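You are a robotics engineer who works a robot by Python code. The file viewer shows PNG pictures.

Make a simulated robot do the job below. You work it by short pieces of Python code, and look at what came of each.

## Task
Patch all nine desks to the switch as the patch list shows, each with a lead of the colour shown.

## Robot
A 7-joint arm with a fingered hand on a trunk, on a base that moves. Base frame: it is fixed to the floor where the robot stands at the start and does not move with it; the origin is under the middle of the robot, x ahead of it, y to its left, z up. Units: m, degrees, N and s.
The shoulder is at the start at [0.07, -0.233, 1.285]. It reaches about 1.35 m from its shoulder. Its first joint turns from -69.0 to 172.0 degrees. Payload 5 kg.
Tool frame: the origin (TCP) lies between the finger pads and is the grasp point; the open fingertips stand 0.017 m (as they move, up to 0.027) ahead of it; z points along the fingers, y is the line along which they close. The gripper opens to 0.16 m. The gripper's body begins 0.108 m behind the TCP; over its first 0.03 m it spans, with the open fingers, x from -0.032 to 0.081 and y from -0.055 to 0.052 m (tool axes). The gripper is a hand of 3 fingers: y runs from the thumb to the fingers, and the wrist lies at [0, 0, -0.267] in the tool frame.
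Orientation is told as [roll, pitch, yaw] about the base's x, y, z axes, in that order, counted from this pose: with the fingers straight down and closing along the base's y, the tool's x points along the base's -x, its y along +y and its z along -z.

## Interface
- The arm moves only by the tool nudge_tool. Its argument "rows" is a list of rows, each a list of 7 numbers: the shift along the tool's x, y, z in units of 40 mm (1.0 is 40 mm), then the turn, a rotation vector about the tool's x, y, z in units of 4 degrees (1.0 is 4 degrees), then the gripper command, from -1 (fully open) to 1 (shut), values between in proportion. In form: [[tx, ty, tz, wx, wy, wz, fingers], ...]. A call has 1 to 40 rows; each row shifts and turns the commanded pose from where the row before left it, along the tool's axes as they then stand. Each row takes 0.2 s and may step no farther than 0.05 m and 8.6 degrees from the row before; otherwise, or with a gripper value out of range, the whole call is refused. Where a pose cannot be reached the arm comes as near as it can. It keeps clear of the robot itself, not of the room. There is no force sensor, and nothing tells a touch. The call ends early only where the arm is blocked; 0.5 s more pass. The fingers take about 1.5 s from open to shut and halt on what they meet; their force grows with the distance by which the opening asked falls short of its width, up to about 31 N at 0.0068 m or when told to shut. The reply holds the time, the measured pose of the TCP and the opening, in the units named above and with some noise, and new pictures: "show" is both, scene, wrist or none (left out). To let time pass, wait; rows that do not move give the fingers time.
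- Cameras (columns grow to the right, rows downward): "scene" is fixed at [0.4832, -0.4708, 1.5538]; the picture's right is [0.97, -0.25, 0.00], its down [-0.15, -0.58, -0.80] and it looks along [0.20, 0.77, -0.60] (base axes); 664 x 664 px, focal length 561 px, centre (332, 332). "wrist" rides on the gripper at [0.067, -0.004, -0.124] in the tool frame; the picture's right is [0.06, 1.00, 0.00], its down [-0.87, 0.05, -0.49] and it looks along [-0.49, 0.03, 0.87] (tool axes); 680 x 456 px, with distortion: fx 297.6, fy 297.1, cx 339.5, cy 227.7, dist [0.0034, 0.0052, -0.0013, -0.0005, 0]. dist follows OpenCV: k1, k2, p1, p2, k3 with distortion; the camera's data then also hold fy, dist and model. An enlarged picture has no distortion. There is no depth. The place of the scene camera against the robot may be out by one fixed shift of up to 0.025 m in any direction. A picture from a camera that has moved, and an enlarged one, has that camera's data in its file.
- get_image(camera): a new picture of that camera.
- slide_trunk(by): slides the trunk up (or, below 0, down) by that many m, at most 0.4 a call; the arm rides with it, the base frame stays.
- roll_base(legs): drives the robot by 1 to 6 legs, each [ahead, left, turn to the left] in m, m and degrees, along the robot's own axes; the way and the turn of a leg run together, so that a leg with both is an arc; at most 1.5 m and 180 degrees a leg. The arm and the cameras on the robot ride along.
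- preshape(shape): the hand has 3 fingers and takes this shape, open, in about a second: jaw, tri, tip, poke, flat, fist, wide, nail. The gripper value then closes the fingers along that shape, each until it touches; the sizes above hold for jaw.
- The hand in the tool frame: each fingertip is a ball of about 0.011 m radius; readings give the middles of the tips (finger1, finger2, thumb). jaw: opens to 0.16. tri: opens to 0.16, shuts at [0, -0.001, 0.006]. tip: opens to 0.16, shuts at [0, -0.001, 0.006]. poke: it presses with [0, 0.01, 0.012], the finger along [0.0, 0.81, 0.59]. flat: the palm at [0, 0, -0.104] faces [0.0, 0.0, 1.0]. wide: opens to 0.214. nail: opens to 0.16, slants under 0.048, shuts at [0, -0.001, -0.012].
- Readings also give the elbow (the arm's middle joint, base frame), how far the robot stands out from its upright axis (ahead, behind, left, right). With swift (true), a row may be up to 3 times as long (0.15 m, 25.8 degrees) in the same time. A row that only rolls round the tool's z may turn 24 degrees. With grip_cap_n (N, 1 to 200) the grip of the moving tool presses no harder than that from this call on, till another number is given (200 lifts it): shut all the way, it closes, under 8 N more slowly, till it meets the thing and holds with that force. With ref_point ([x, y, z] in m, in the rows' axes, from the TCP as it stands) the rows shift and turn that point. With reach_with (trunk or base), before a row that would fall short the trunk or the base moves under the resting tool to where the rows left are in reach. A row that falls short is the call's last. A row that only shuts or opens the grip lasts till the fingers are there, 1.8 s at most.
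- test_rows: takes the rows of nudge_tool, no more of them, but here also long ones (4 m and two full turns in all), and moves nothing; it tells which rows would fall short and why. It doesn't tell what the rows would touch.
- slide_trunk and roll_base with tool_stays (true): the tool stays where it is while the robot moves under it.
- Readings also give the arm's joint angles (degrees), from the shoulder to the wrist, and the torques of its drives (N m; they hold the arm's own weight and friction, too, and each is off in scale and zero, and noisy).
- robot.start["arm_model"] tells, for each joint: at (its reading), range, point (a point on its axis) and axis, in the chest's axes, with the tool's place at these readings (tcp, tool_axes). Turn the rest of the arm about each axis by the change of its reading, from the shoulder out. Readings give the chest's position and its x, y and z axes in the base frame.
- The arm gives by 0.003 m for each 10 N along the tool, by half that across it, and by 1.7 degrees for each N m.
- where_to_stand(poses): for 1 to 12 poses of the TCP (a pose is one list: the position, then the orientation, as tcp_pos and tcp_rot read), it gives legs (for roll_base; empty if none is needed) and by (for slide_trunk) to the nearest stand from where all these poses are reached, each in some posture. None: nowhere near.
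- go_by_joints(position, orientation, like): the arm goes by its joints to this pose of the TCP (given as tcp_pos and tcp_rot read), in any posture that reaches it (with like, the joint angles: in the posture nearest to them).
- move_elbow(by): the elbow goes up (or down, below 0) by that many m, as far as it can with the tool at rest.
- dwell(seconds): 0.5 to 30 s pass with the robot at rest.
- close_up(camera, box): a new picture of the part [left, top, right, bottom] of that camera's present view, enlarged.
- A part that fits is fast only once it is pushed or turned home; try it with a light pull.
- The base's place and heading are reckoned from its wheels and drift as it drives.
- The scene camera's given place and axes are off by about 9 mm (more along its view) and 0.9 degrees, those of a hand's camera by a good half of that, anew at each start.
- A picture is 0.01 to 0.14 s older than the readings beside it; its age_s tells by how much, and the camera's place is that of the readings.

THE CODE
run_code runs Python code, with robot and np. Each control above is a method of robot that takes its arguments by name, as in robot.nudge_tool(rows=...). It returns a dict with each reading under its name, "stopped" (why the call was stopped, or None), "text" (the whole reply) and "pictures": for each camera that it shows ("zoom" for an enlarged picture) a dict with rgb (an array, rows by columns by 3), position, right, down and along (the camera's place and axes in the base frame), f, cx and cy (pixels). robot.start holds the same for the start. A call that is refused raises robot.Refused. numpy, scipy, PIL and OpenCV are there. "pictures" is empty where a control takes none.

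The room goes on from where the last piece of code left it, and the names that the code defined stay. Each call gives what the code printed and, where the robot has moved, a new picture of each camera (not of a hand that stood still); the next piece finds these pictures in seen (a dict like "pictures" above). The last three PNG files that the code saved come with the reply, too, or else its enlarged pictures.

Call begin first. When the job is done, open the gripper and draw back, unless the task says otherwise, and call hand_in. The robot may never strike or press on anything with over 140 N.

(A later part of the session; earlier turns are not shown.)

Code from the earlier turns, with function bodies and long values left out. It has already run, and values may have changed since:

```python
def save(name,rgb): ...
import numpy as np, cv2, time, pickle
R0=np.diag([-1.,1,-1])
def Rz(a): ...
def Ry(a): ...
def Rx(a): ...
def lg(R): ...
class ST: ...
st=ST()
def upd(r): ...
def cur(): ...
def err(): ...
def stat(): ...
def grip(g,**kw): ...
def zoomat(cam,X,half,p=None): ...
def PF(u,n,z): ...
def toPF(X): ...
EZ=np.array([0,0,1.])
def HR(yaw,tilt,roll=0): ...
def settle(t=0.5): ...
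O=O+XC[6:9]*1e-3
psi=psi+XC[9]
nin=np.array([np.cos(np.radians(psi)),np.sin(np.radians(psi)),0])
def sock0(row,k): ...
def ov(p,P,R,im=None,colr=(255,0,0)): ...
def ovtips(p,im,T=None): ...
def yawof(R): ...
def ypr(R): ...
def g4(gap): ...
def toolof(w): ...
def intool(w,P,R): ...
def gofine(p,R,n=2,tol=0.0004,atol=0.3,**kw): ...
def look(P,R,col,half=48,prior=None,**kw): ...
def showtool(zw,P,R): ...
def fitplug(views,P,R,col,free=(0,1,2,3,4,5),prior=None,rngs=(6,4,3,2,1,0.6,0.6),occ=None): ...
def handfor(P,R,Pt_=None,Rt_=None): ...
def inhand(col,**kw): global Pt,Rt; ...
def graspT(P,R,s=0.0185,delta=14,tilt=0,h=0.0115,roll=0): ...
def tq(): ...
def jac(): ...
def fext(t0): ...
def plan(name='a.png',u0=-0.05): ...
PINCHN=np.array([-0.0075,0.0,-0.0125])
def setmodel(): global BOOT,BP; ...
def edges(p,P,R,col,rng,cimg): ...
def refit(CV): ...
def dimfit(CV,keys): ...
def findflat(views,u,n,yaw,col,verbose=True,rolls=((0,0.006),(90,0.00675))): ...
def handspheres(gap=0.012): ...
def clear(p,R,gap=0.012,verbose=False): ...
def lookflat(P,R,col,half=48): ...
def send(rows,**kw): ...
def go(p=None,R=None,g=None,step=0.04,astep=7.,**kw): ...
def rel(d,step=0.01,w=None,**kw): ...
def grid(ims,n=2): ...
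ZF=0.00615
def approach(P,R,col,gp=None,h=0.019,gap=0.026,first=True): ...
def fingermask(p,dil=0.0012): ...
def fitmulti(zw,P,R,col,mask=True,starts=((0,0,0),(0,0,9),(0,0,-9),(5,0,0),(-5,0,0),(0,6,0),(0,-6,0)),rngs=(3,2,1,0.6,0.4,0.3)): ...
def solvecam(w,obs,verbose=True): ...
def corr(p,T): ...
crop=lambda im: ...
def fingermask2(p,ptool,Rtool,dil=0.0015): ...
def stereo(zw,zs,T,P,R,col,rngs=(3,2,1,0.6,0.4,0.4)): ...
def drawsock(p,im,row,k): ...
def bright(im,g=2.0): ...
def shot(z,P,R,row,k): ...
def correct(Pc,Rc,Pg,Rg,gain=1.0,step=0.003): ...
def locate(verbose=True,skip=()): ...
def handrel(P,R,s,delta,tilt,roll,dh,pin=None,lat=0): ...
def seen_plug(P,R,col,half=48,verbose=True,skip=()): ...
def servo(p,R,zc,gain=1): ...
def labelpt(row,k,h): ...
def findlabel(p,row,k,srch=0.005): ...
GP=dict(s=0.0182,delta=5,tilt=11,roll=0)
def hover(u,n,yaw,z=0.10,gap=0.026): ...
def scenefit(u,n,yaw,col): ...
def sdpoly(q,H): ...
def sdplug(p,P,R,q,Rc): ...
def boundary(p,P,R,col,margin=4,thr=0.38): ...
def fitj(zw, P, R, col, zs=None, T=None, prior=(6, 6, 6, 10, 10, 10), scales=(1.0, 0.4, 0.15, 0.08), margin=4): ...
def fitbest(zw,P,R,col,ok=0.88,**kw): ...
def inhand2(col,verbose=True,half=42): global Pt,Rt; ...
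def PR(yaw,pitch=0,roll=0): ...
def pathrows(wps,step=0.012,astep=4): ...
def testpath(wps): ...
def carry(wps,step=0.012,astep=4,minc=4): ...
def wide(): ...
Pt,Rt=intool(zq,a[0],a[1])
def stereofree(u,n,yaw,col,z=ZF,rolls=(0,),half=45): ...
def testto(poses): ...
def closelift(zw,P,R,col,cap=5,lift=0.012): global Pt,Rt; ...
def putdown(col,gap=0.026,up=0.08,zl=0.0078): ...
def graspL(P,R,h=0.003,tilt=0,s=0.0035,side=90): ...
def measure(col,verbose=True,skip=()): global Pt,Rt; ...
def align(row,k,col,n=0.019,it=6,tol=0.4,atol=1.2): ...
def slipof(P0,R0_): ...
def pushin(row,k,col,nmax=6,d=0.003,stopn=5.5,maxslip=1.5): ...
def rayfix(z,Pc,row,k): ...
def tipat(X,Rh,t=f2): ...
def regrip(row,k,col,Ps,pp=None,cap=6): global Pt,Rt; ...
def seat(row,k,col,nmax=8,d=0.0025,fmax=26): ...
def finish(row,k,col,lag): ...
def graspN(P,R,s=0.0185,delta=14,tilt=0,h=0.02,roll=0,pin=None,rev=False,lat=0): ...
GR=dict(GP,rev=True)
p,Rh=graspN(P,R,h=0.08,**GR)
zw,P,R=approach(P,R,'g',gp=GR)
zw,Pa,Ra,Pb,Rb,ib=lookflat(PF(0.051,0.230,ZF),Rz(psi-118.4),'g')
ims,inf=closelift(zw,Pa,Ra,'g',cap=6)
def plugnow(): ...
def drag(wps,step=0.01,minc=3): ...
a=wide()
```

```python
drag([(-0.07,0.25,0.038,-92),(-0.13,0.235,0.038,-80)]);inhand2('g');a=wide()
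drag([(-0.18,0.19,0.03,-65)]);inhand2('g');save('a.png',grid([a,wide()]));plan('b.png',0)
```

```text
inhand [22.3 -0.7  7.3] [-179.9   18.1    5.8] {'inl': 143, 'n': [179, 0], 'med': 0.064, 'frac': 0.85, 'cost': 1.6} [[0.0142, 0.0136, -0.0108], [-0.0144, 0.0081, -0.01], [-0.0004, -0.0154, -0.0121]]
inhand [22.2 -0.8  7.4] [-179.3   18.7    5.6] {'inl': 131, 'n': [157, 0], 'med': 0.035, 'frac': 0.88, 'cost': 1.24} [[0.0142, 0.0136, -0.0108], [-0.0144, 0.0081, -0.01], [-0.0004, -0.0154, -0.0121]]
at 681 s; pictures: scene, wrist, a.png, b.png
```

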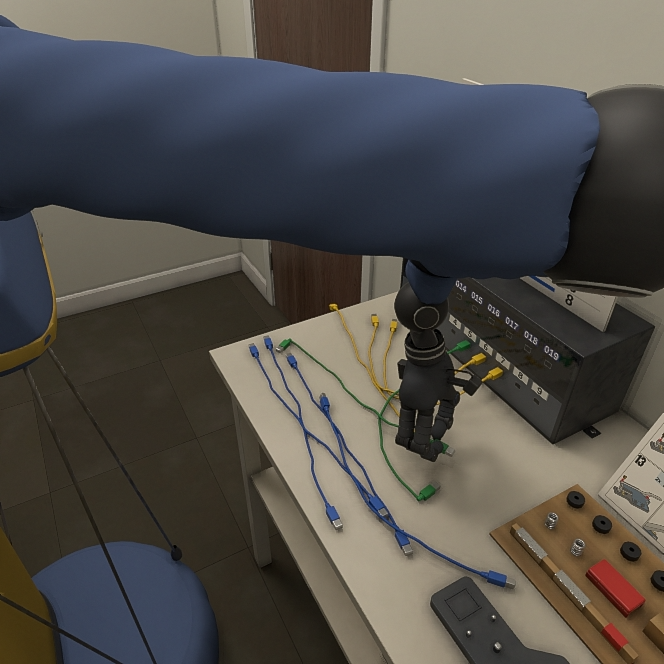

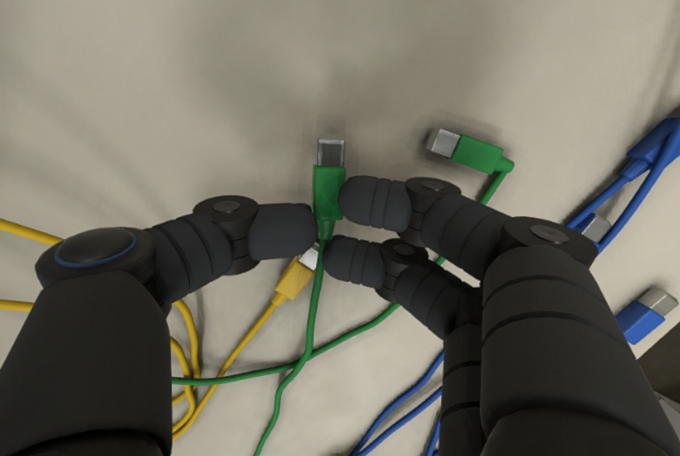

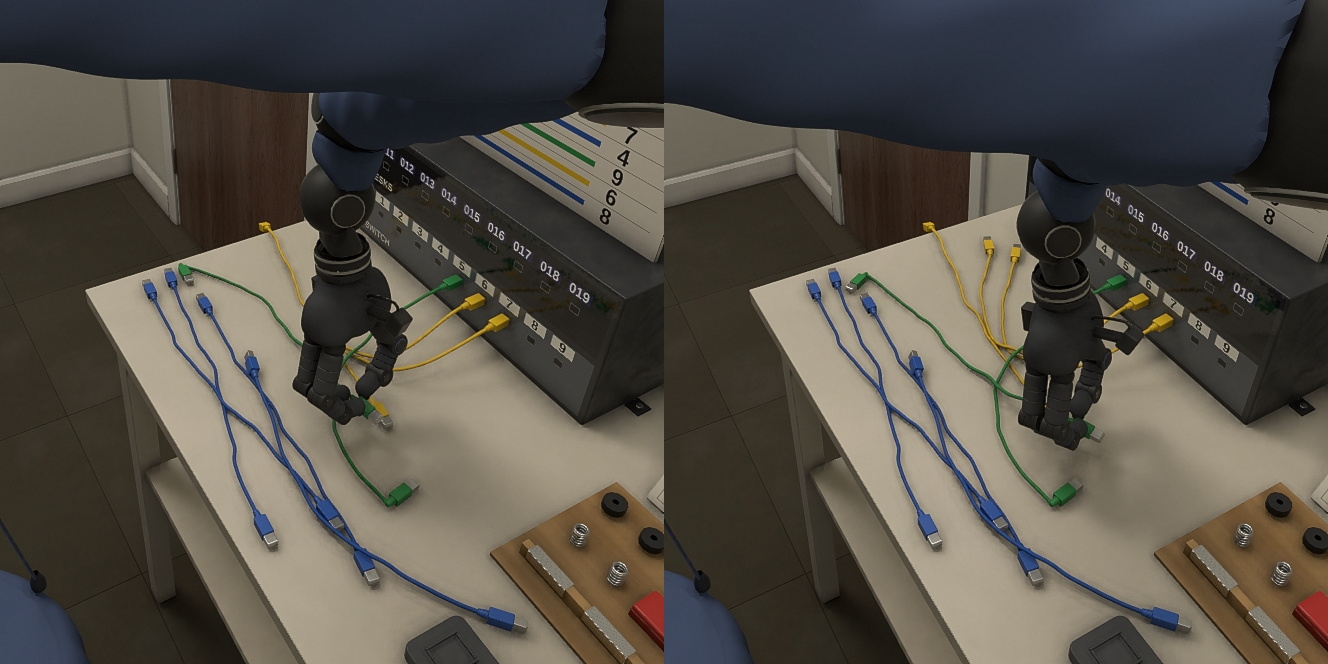

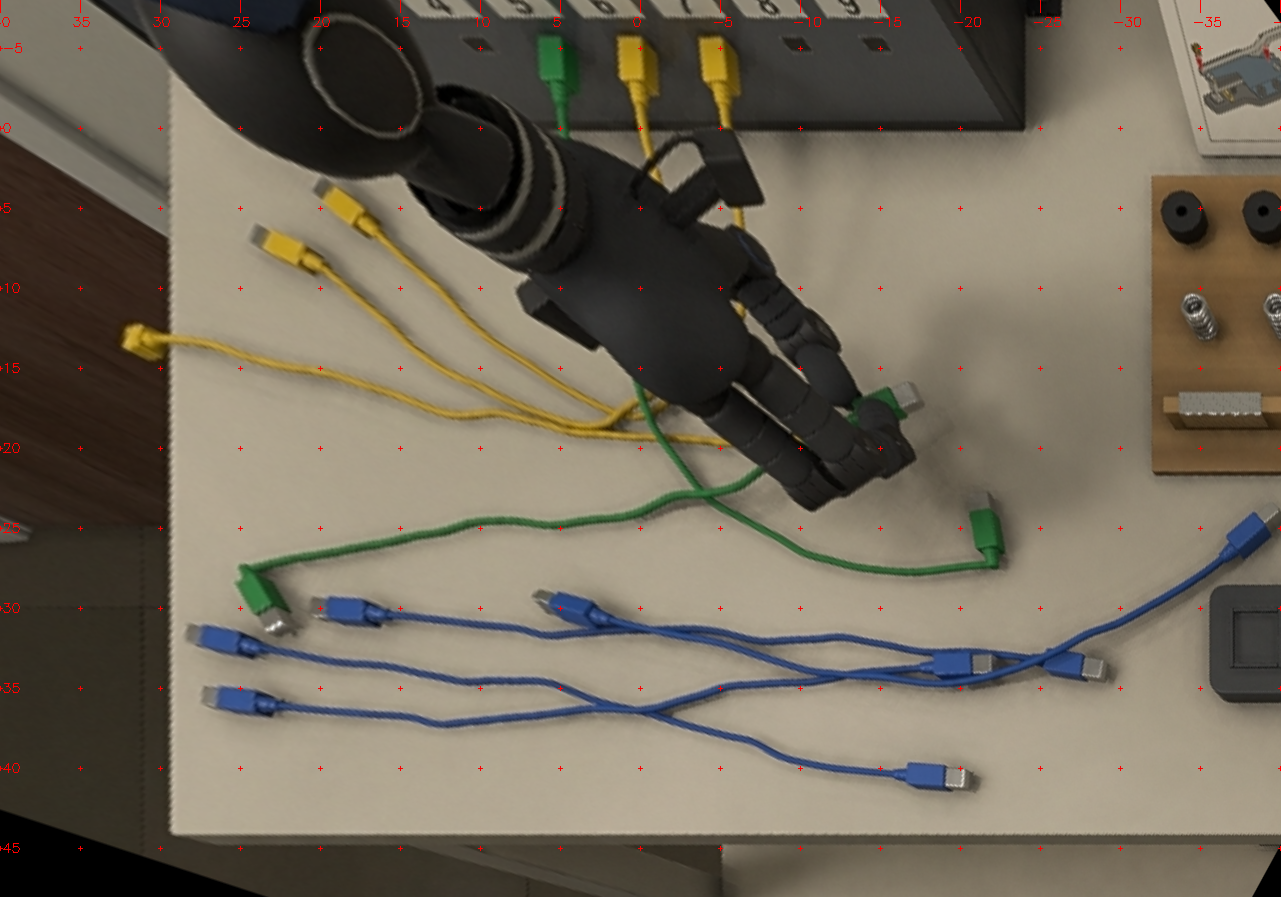

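```python
drag([(-0.215,0.16,0.022,-58),(-0.25,0.125,0.018,-55)]);z1=putdown('g',up=0.06);save('a.png',z1)
go(PF(-0.23,0.14,0.12),HR(0,8));upd(robot.move_elbow(by=0.12));settle();plan('b.png',0);stat();print(st.r['elbow'])
```

```text
inhand [22.1 -0.8  7.9] [-179.7   18.8    5.5] {'inl': 127, 'n': [165, 0], 'med': 0.068, 'frac': 0.83, 'cost': 1.37} [[0.0142, 0.0136, -0.0108], [-0.0144, 0.0081, -0.01], [-0.0004, -0.0154, -0.0121]]
dz -0.013041077961879395 c 6.1
t 697.5 pos [0.8726, 0.049, 0.921] rot [0.3, -7.9, 14.9] gap 0.0246 err [-1.1  0.8  1.1] [ 0.26  0.17 -0.14] q [109.0, 49.3, -140.5, 109.5, -47.5, -6.1, 53.9] chest [0.0907, 0.2444, 1.4432]
[0.6729, -0.2627, 1.5426]
at 697 s; pictures: scene, wrist, a.png, b.png
```

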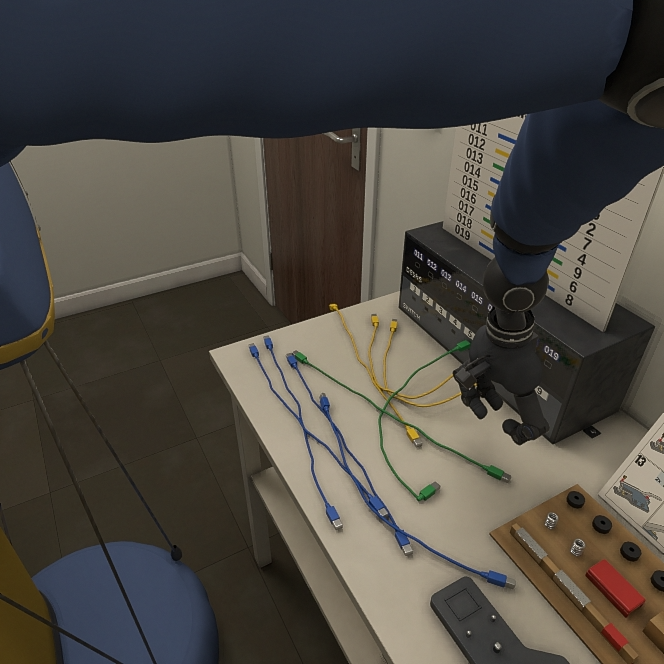

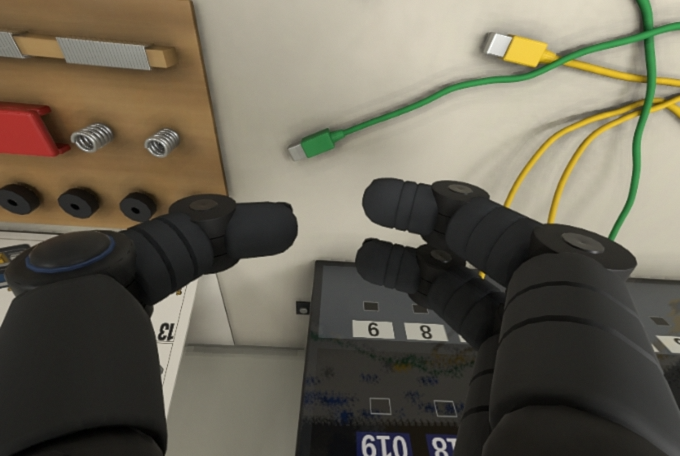

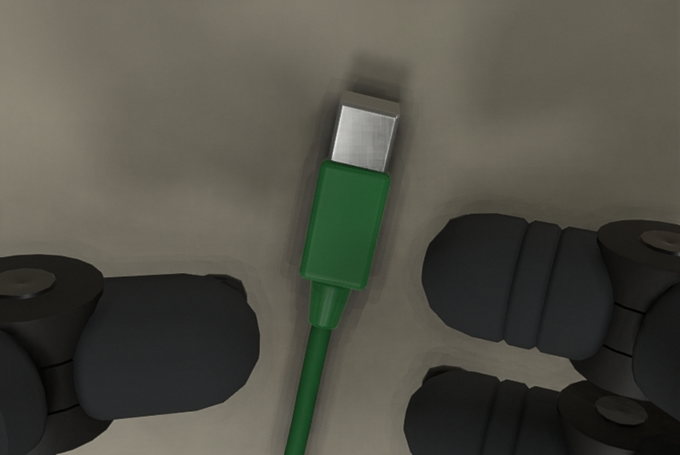

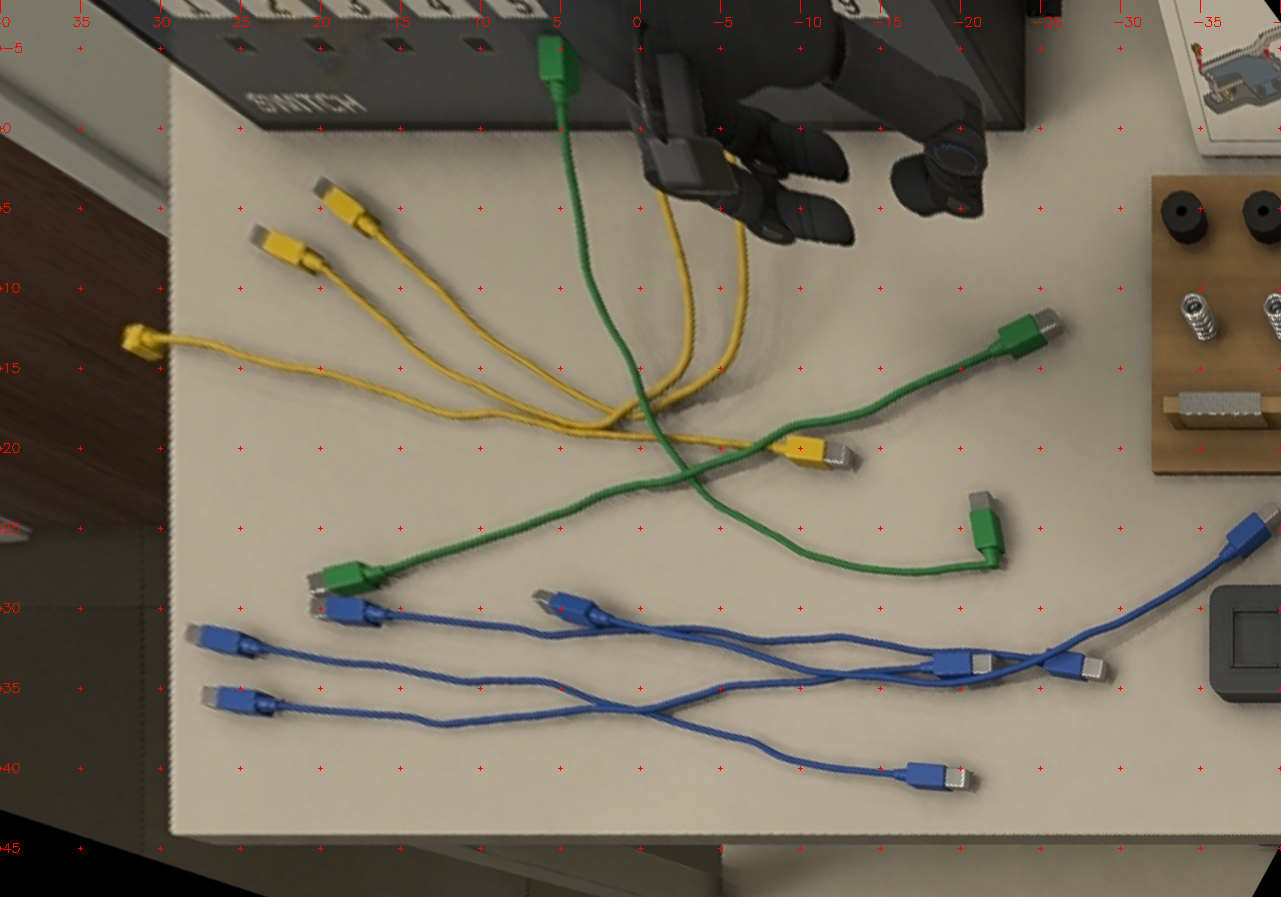

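```python
GP=dict(s=0.0186,delta=5,tilt=11,roll=0)
def pick(u,n,yaw,col,gp=None,h=0.018,cap=6,gap=0.026,fit=True,lift=0.012,hz=0.07):
    gp=gp or GP
    if fit: P,R,zs=scenefit(u,n,yaw,col)
    else: P,R=PF(u,n,ZF),Rz(psi+yaw)
    p,Rh=graspN(P,R,h=hz,**gp);tx=testto([(p,Rh),graspN(P,R,h=h,**gp)]);assert tx.startswith('every'),tx
    go(p,Rh,g=g4(gap));settle()
    zw,P,R=approach(P,R,col,gp=gp,h=h,gap=gap);ims,inf=closelift(zw,P,R,col,cap=cap,lift=lift);save('a.png',grid(ims));stat();return inf
inf=pick(-0.249,0.125,-62,'g')
```

```text
scene [-250.7  126.3    6.1] -64.5 {'n': [96], 'inl': 75, 'med': 0.103}
flat [-249.9  125.9    6.1] -64.1 {'n': [113], 'inl': 110, 'med': 0.057} | freez [-249.4  126.2    6.8] {'n': [113], 'inl': 106, 'med': 0.033}
flat [-250.5  126.6    6.1] -64.0 {'n': [111], 'inl': 107, 'med': 0.089} | freez [-249.2  127.3    7.6] {'n': [112], 'inl': 109, 'med': 0.024}
flat [-249.3  125.4    6.1] -64.2 {'n': [110], 'inl': 107, 'med': 0.066} | freez [-248.4  125.9    7.1] {'n': [110], 'inl': 106, 'med': 0.036}
 off (along,lat,up) [ 0.2  2.  -0.4]
flat [-250.4  124.5    6.1] -63.9 {'n': [108], 'inl': 97, 'med': 0.078} | freez [-249.1  125.3    7.5] {'n': [108], 'inl': 105, 'med': 0.027}
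 off (along,lat,up) [ 0.1 -0.  -0.2]
inhand [-22.5  -1.    1.7] [-1.6 14.2 -2.3] {'inl': 85, 'n': [108, 0], 'med': 0.03, 'frac': 0.89, 'cost': 1.42} [[0.0151, 0.0104, -0.0106], [-0.0146, 0.0131, -0.0122], [0.0003, -0.0155, -0.0126]]
inhand [-23.6  -1.6   4.7] [-3.2 15.9 -9.2] {'inl': 68, 'n': [89, 0], 'med': 0.026, 'frac': 0.87, 'cost': 1.25} [[0.0151, 0.0104, -0.0106], [-0.0146, 0.0124, -0.011], [0.0003, -0.0155, -0.0126]]
t 710.5 pos [0.8784, 0.0486, 0.8164] rot [-0.7, -11.0, -43.8] gap 0.0042 err [ 1.5 -2.4 -0.5] [ 0.16 -0.21  0.14] q [89.0, 46.6, -122.0, 101.0, -62.7, -16.9, 111.8] chest [0.0896, 0.2456, 1.4319]
at 710 s; pictures: scene, wrist, a.png
```

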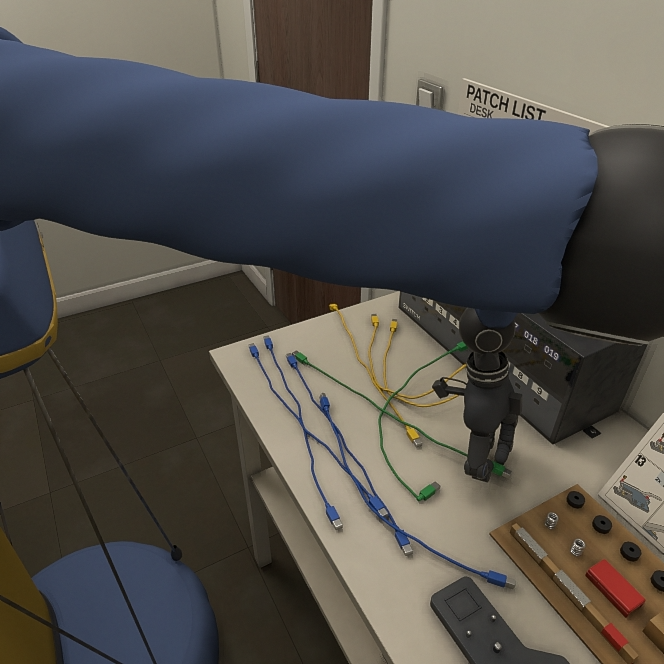

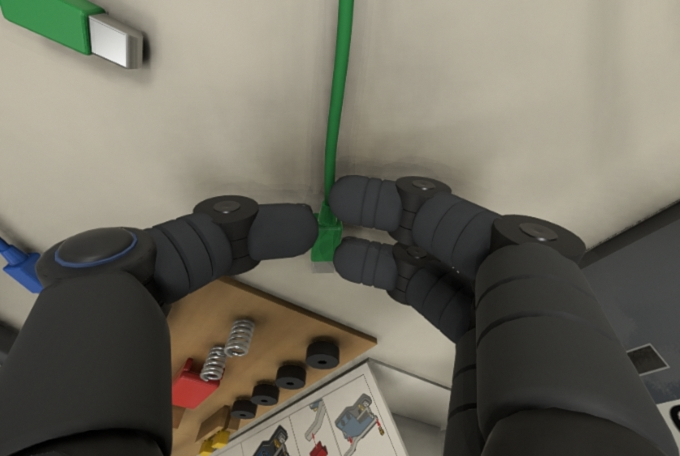

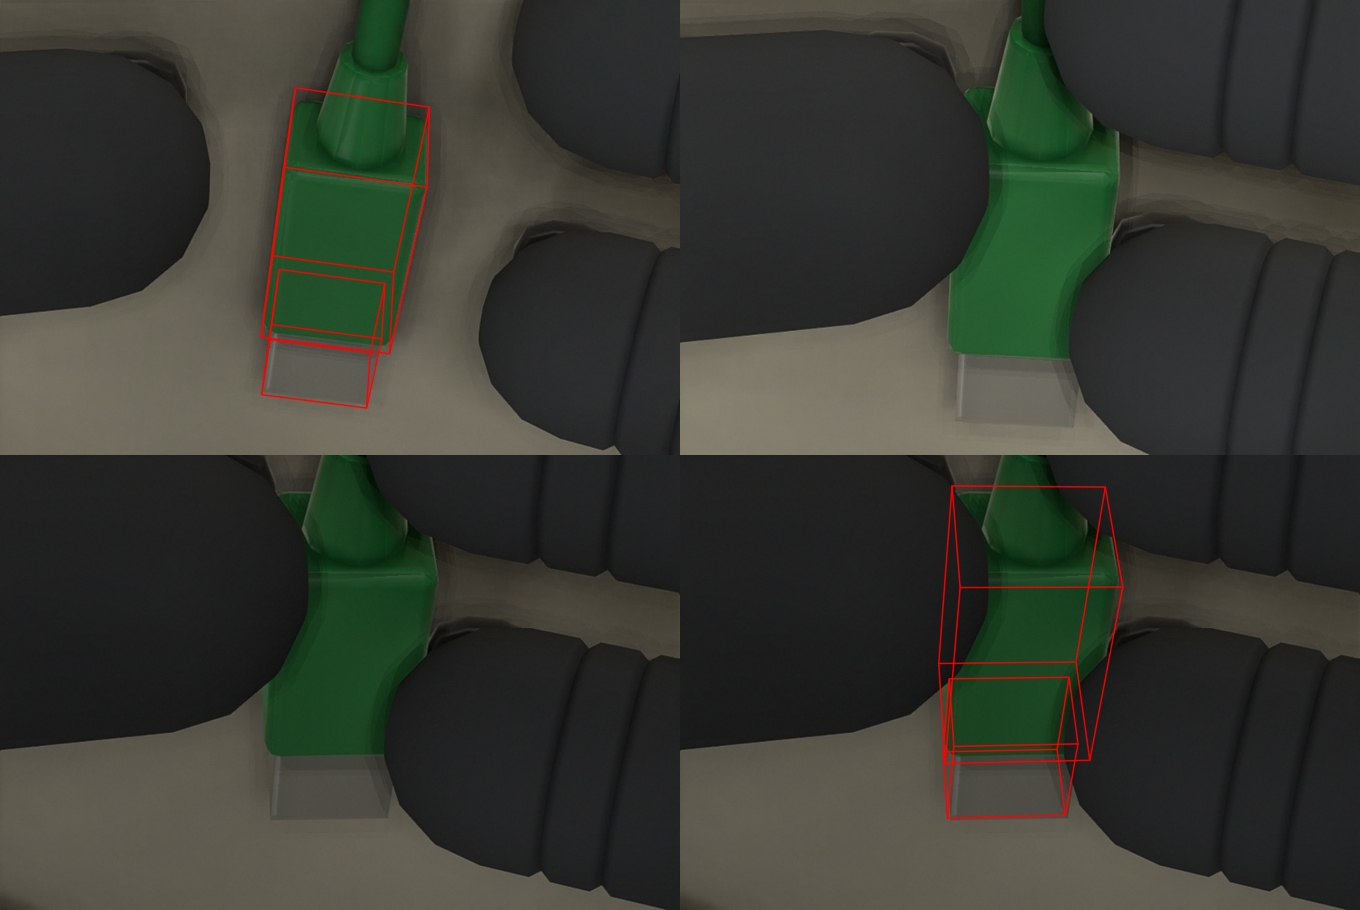

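```python
grip(1,grip_cap_n=7);settle(1.0);zw,P,R,inf=inhand2('g');save('a.png',ov(zw,P,R))
```

```text
inhand [-24.1  -1.6   5.4] [-3.2 15.  -9.5] {'inl': 74, 'n': [89, 0], 'med': 0.042, 'frac': 0.9, 'cost': 1.16} [[0.0151, 0.0104, -0.0106], [-0.0146, 0.0124, -0.011], [0.0003, -0.0155, -0.0126]]
at 712 s; pictures: scene, wrist, a.png
```

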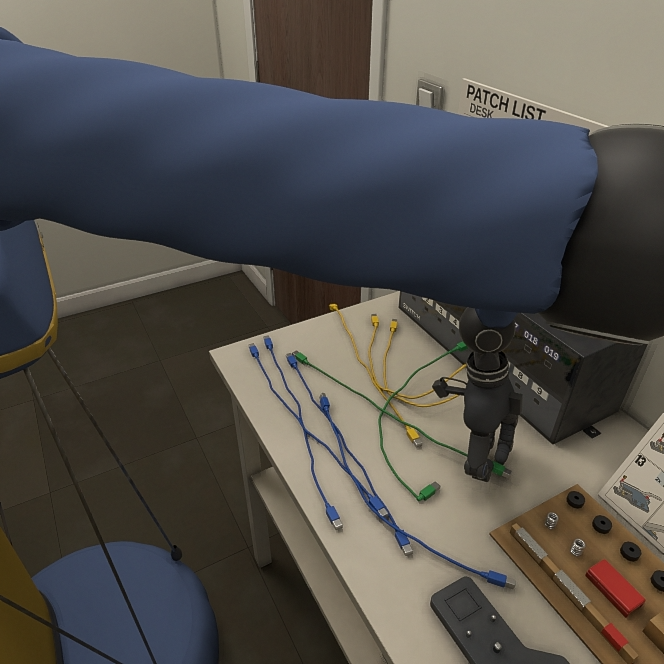

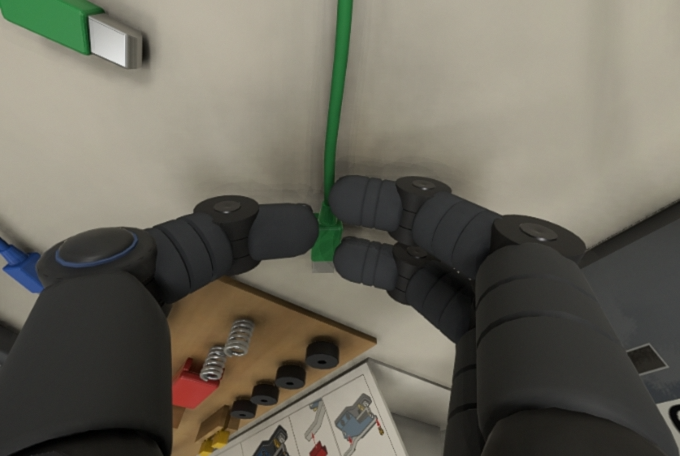

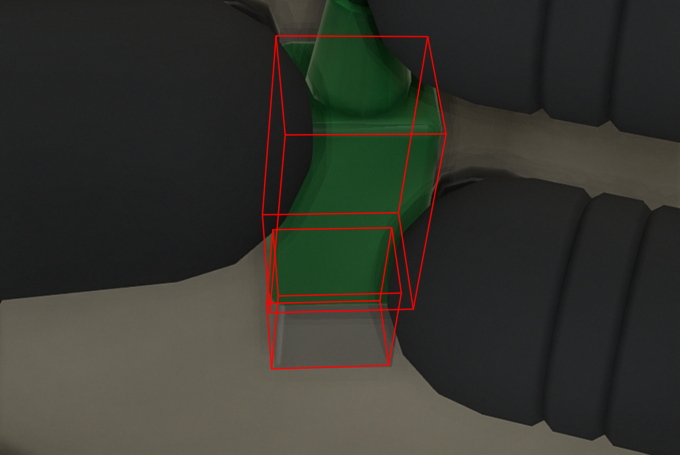

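```python
def regrasp(col,h=0.0188,gp=None,cap=6,gap=0.026):
    gp=gp or GP
    P,R=plugnow();z=toPF(P)[2];p,Rh=cur();c=clear(p+EZ*(0.0078-z),Rh,0.005)['table'][0]
    rel([0,0,0.0078-z+max(0,1.0-c)*1e-3],step=0.003);settle();grip(g4(gap));settle();rel(EZ*0.006);P,R=plugnow()
    zw,P,R=approach(P,R,col,gp=gp,h=h,gap=gap,first=False);ims,inf=closelift(zw,P,R,col,cap=cap);save('a.png',grid(ims));stat();return inf
inf=regrasp('g')
```

```text
flat [-251.7  125.6    6.1] -62.6 {'n': [112], 'inl': 109, 'med': 0.091} | freez [-250.4  126.4    7.6] {'n': [111], 'inl': 109, 'med': 0.021}
flat [-250.3  125.9    6.1] -62.5 {'n': [108], 'inl': 100, 'med': 0.092} | freez [-248.9  126.7    7.6] {'n': [108], 'inl': 105, 'med': 0.025}
 off (along,lat,up) [ 1.8 -0.2 -1.9]
flat [-249.9  127.1    6.1] -62.7 {'n': [108], 'inl': 105, 'med': 0.039} | freez [-249.5  127.3    6.5] {'n': [108], 'inl': 105, 'med': 0.023}
 off (along,lat,up) [-0.8  0.5 -0.1]
inhand [-21.7  -1.1   3.4] [-0.9 16.3  0.1] {'inl': 76, 'n': [92, 0], 'med': 0.042, 'frac': 0.92, 'cost': 1.02} [[0.015, 0.01, -0.0105], [-0.0148, 0.0133, -0.011], [-0.0007, -0.0158, -0.0126]]
inhand [-23.1  -1.3   5.2] [-1.3 13.9 -1.7] {'inl': 75, 'n': [89, 0], 'med': 0.022, 'frac': 0.93, 'cost': 0.94} [[0.015, 0.0092, -0.0119], [-0.0148, 0.0133, -0.011], [-0.0007, -0.0158, -0.0126]]
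t 723.1 pos [0.8763, 0.0459, 0.8169] rot [-1.2, -11.1, -42.5] gap 0.0034 err [-0.8 -1.5  0.6] [-0.26  0.05 -0.04] q [88.1, 46.7, -121.6, 100.6, -62.7, -17.3, 110.1] chest [0.0901, 0.245, 1.4393]
at 723 s; pictures: scene, wrist, a.png
```

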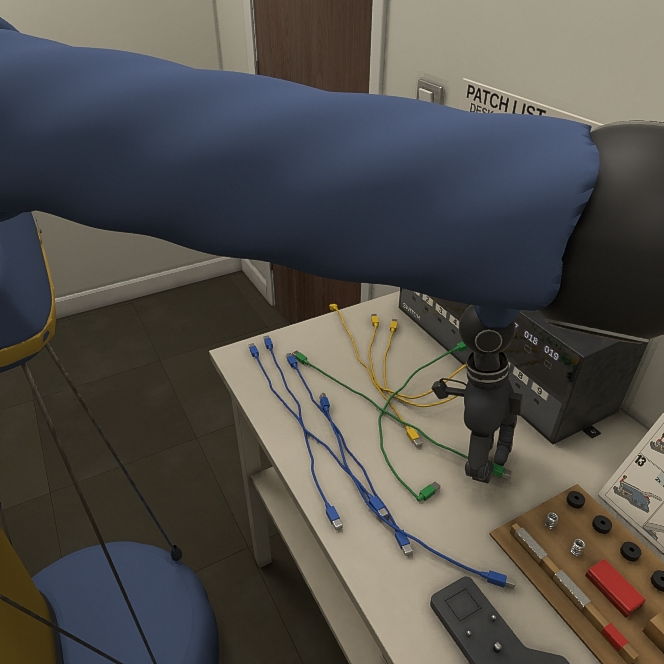

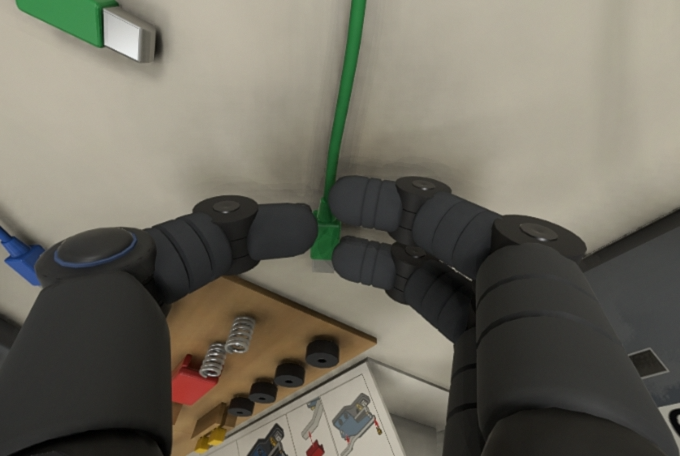

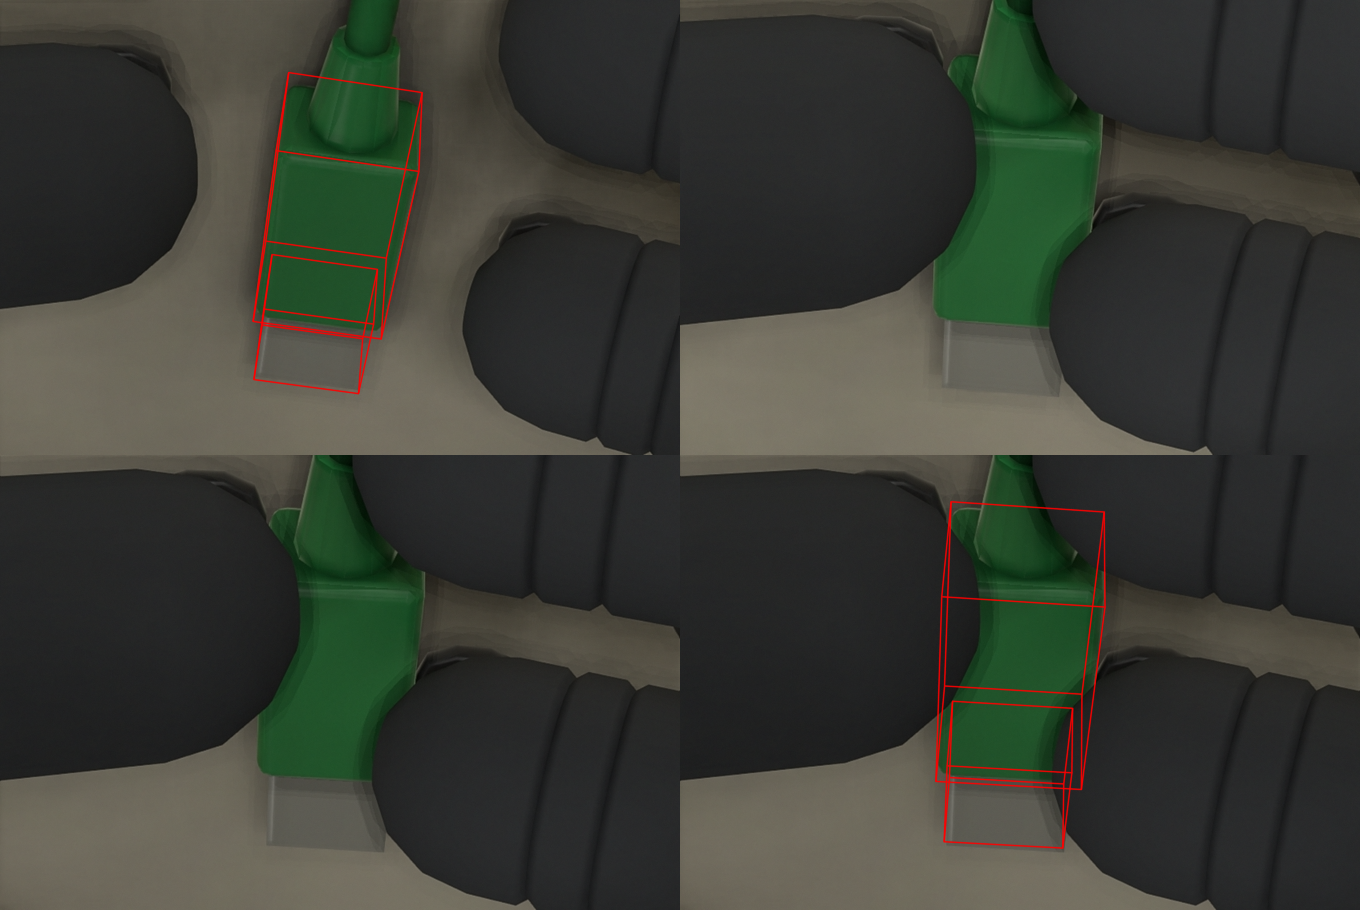

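```python
wps=[(-0.245,0.10,0.03,-35,0,0),(-0.21,0.05,0.055,-8,0,0),(-0.184,0.033,0.064,0,0,0)]
carry(wps,step=0.01);z,Pc,Rc=align(0,9,'g');im0=shot(z,Pc,Rc,0,9);zs=zoomat('scene',Pc,35);save('b.png',shot(zs,Pc,Rc,0,9));save('a.png',im0);plan('c.png',0)
```

```text
tool [-23.7  -1.9   3.4] [-3.4  8.1 -2.7] | PF [-182.7   34.2   67.4] [-2.  -6.  -0.3] frac 0.97 ns 3
tool [-23.8  -1.9   3.4] [-3.5  7.8 -2.6] | PF [-183.8   19.5   60.3] [-0.3 -0.2  0.1] frac 0.96 ns 2
clear {'table': (58.3, 15), 'panel': (21.0, 17), 'list': (57.0, 60), 'plugs': (32.9, 23)}
at 730 s; pictures: scene, wrist, b.png, a.png, c.png
```

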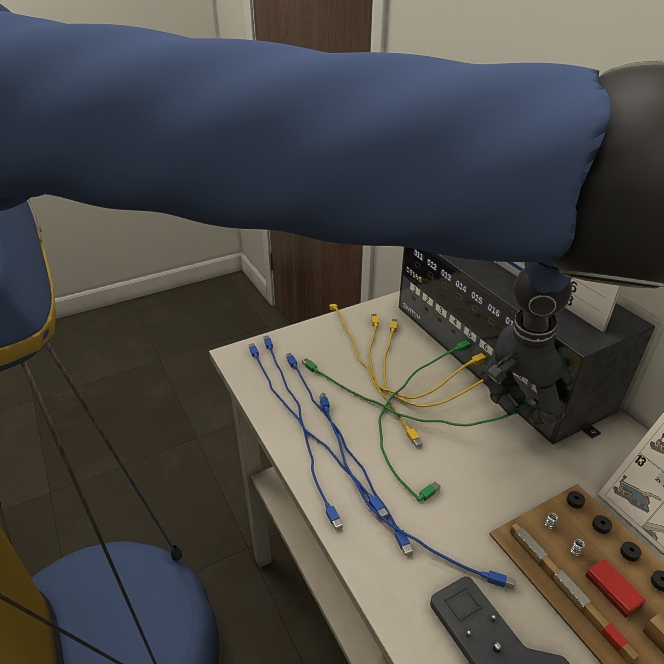

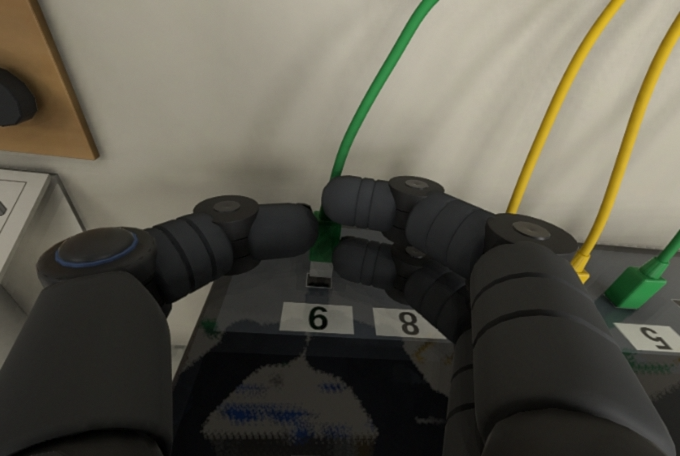

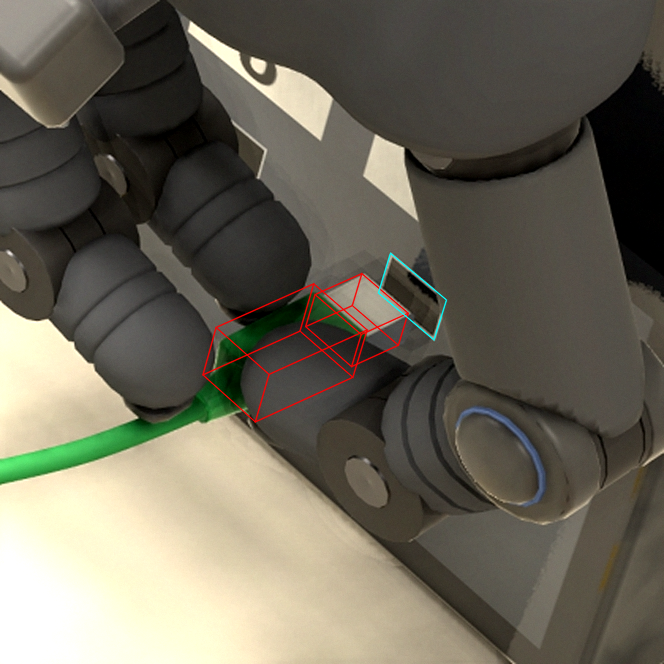

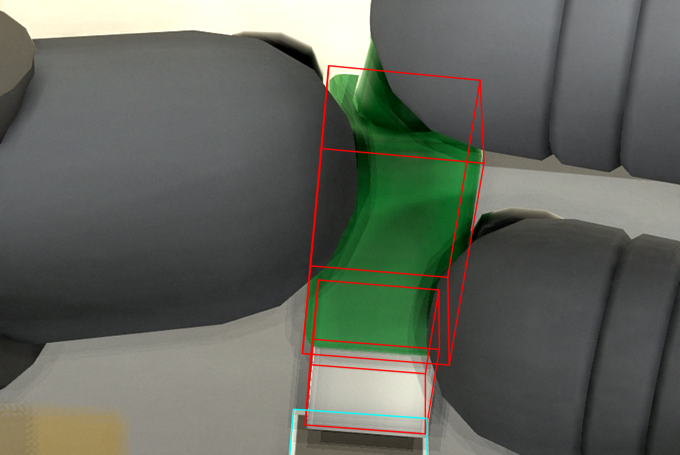

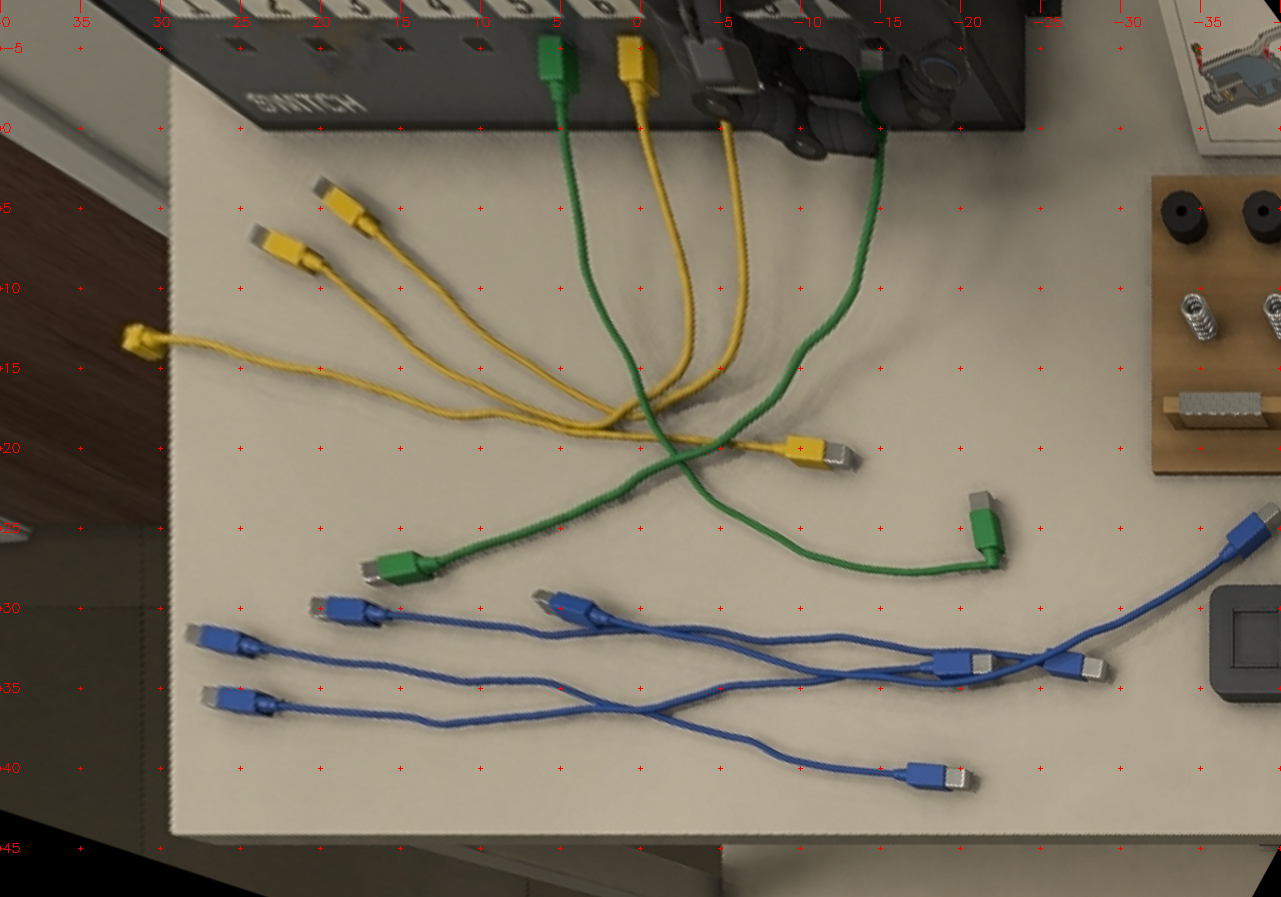

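```python
def align(row,k,col,n=0.019,it=6,tol=0.4,atol=1.2,pitch=-2,dz=0.0003):
    Pg=sock0(row,k)-nin*n+EZ*dz;Rg=PR(0,pitch,0)
    for i in range(it):
        z,Pc,Rc,inf=measure(col);assert inf['frac']>0.8,inf
        e=(toPF(Pc)-toPF(Pg))*1e3;a=np.degrees(np.linalg.norm(lg(Rg@Rc.T)))
        if abs(e[0])<tol and abs(e[2])<tol and abs(e[1])<1.5 and a<atol: break
        p,R=cur();dR=Rg@Rc.T;c=clear(Pg+dR@(p-Pc),dR@R,0.012);assert min(v[0] for v in c.values())>0,c
        correct(Pc,Rc,Pg,Rg,gain=1.0 if i<2 else 0.8)
    print('clear',clear(*toolof(z),0.012));return z,Pc,Rc
def seat(row,k,col,nmax=14,d=0.0025,fmax=26,maxslip=3):
    t0=tq();ims=[];e0=err()[0]@nin;P0=Pt.copy();R0_=Rt.copy()
    for i in range(nmax):
        rel(nin*d,step=0.003);settle();z,Pc,Rc,inf=measure(col,skip=[(row,k)],verbose=False);ims.append(shot(z,Pc,Rc,row,k))
        n=rayfix(z,Pc,row,k)[1];F=-fext(t0)[:3]@nin;e=e0-err()[0]@nin;c=clear(*toolof(z),0.012);sl=slipof(P0,R0_);rot=np.degrees(np.linalg.norm(lg(Rt@R0_.T)))
        print('  n %.1f F %.1f lag %.1f slip %.1f rot %.1f'%(n,F,e,sl,rot),(toPF(Pc)*1e3).round(1),ypr(Rc).round(1),'frac',inf['frac'],c['panel'][0],c['plugs'][0])
        if (n<2.0 and e>3) or F>fmax or e>12 or c['panel'][0]<2.5 or sl>maxslip or rot>9 or (n>11.5 and F>9): break
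    return z,Pc,Rc,ims,e,n
z,Pc,Rc=align(0,9,'g');im0=shot(z,Pc,Rc,0,9)
z,Pc,Rc,ims,e,n=seat(0,9,'g');save('a.png',grid([im0]+ims[-3:]));zs=zoomat('scene',Pc,35);save('b.png',shot(zs,Pc,Rc,0,9));print(st.r['fingertips'])
```

```text
tool [-23.9  -1.9   3.4] [-3.5  7.6 -2.6] | PF [-183.8   19.4   60.2] [-0.4 -0.4  0.2] frac 0.96 ns 2
tool [-23.8  -1.9   3.3] [-3.5  7.7 -2.4] | PF [-183.9   19.    60.7] [0.1 2.1 0.3] frac 0.94 ns 2
clear {'table': (60.3, 15), 'panel': (19.5, 60), 'list': (49.5, 60), 'plugs': (33.3, 23)}
  n 15.2 F -0.1 lag -0.9 slip -0.0 rot 0.1 [-184.9   15.8   60.8] [0.1 2.1 0. ] frac 0.96 16.9 33.5
  n 13.7 F -0.5 lag 0.0 slip -0.1 rot 0.6 [-184.9   15.1   61.6] [-0.   1.6 -0.1] frac 0.97 16.2 34.0
  n 11.2 F -0.1 lag 0.5 slip 0.5 rot 0.7 [-184.5   11.6   60.5] [-0.6  2.3 -0.1] frac 0.96 12.7 33.0
  n 10.7 F -0.4 lag 0.5 slip 1.9 rot 1.1 [-184.2   10.8   60.1] [-0.5  1.3  0.2] frac 0.94 10.3 32.7
  n 10.1 F -1.3 lag 0.1 slip 4.5 rot 3.8 [-183.8    9.8   59.7] [-1.1 -1.3  0.6] frac 0.88 7.3 32.4
[[0.0146, 0.007, -0.013], [-0.0148, 0.0133, -0.011], [-0.0007, -0.0158, -0.0126]]
at 737 s; pictures: scene, wrist, a.png, b.png
```

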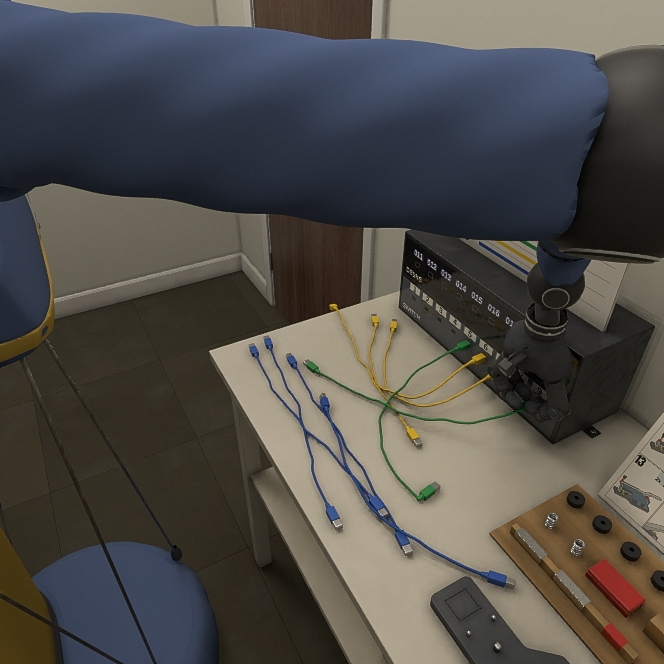

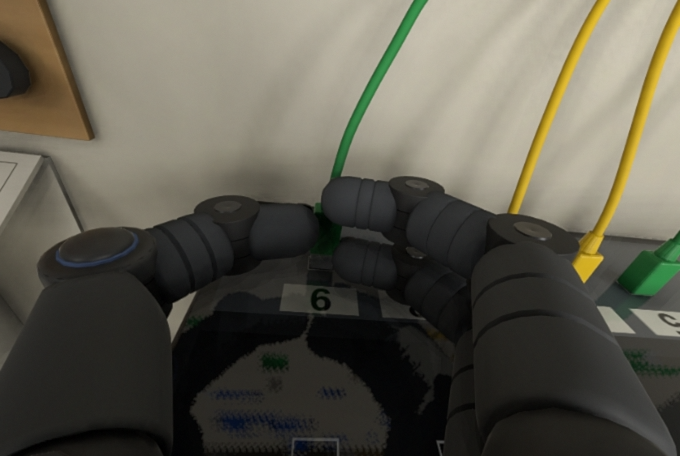

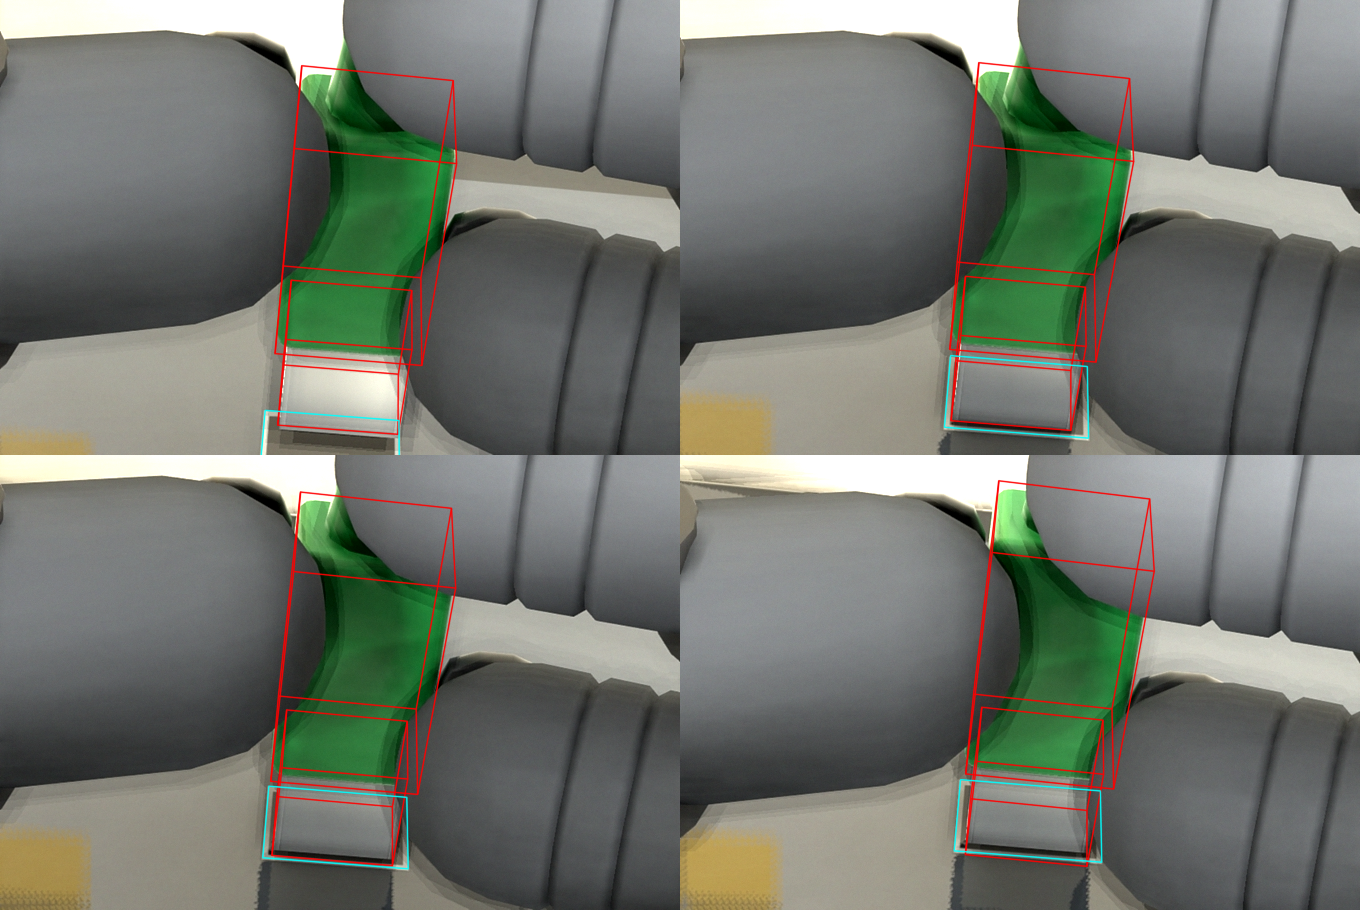

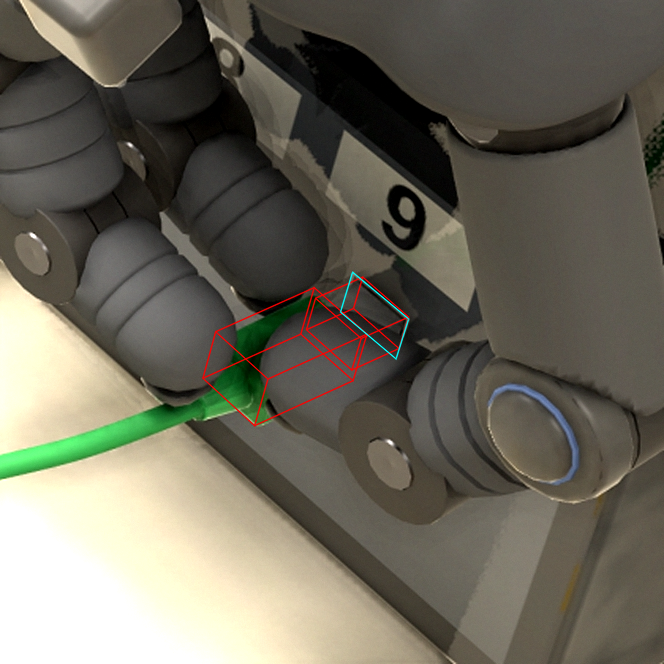

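```python
def letgo(row,k,col,n):
    rel(-nin*0.0005);grip(g4(0.022));settle();rel(-nin*0.008+EZ*0.003,step=0.003);settle()
    zc,zs,Ps,Rs,inf=seen_plug(sock0(row,k)-nin*n*1e-3,PR(0,2,0),col,skip=[(row,k)]);save('a.png',shot(zc,Ps,Rs,row,k));save('b.png',shot(zs,Ps,Rs,row,k));print(rayfix(zc,Ps,row,k));return Ps,Rs,inf
Ps,Rs,inf=letgo(0,9,'g',10)
```

```text
plug [-184.   10.   60.] [ 0. -2.  0.] {'n': [0], 'inl': 0, 'med': 9} ns 1 tool [-28.1  -2.4   7.2] [-3.4  3.6 -2.6]
[-184.   10.   60.]
at 741 s; pictures: scene, wrist, a.png, b.png
```

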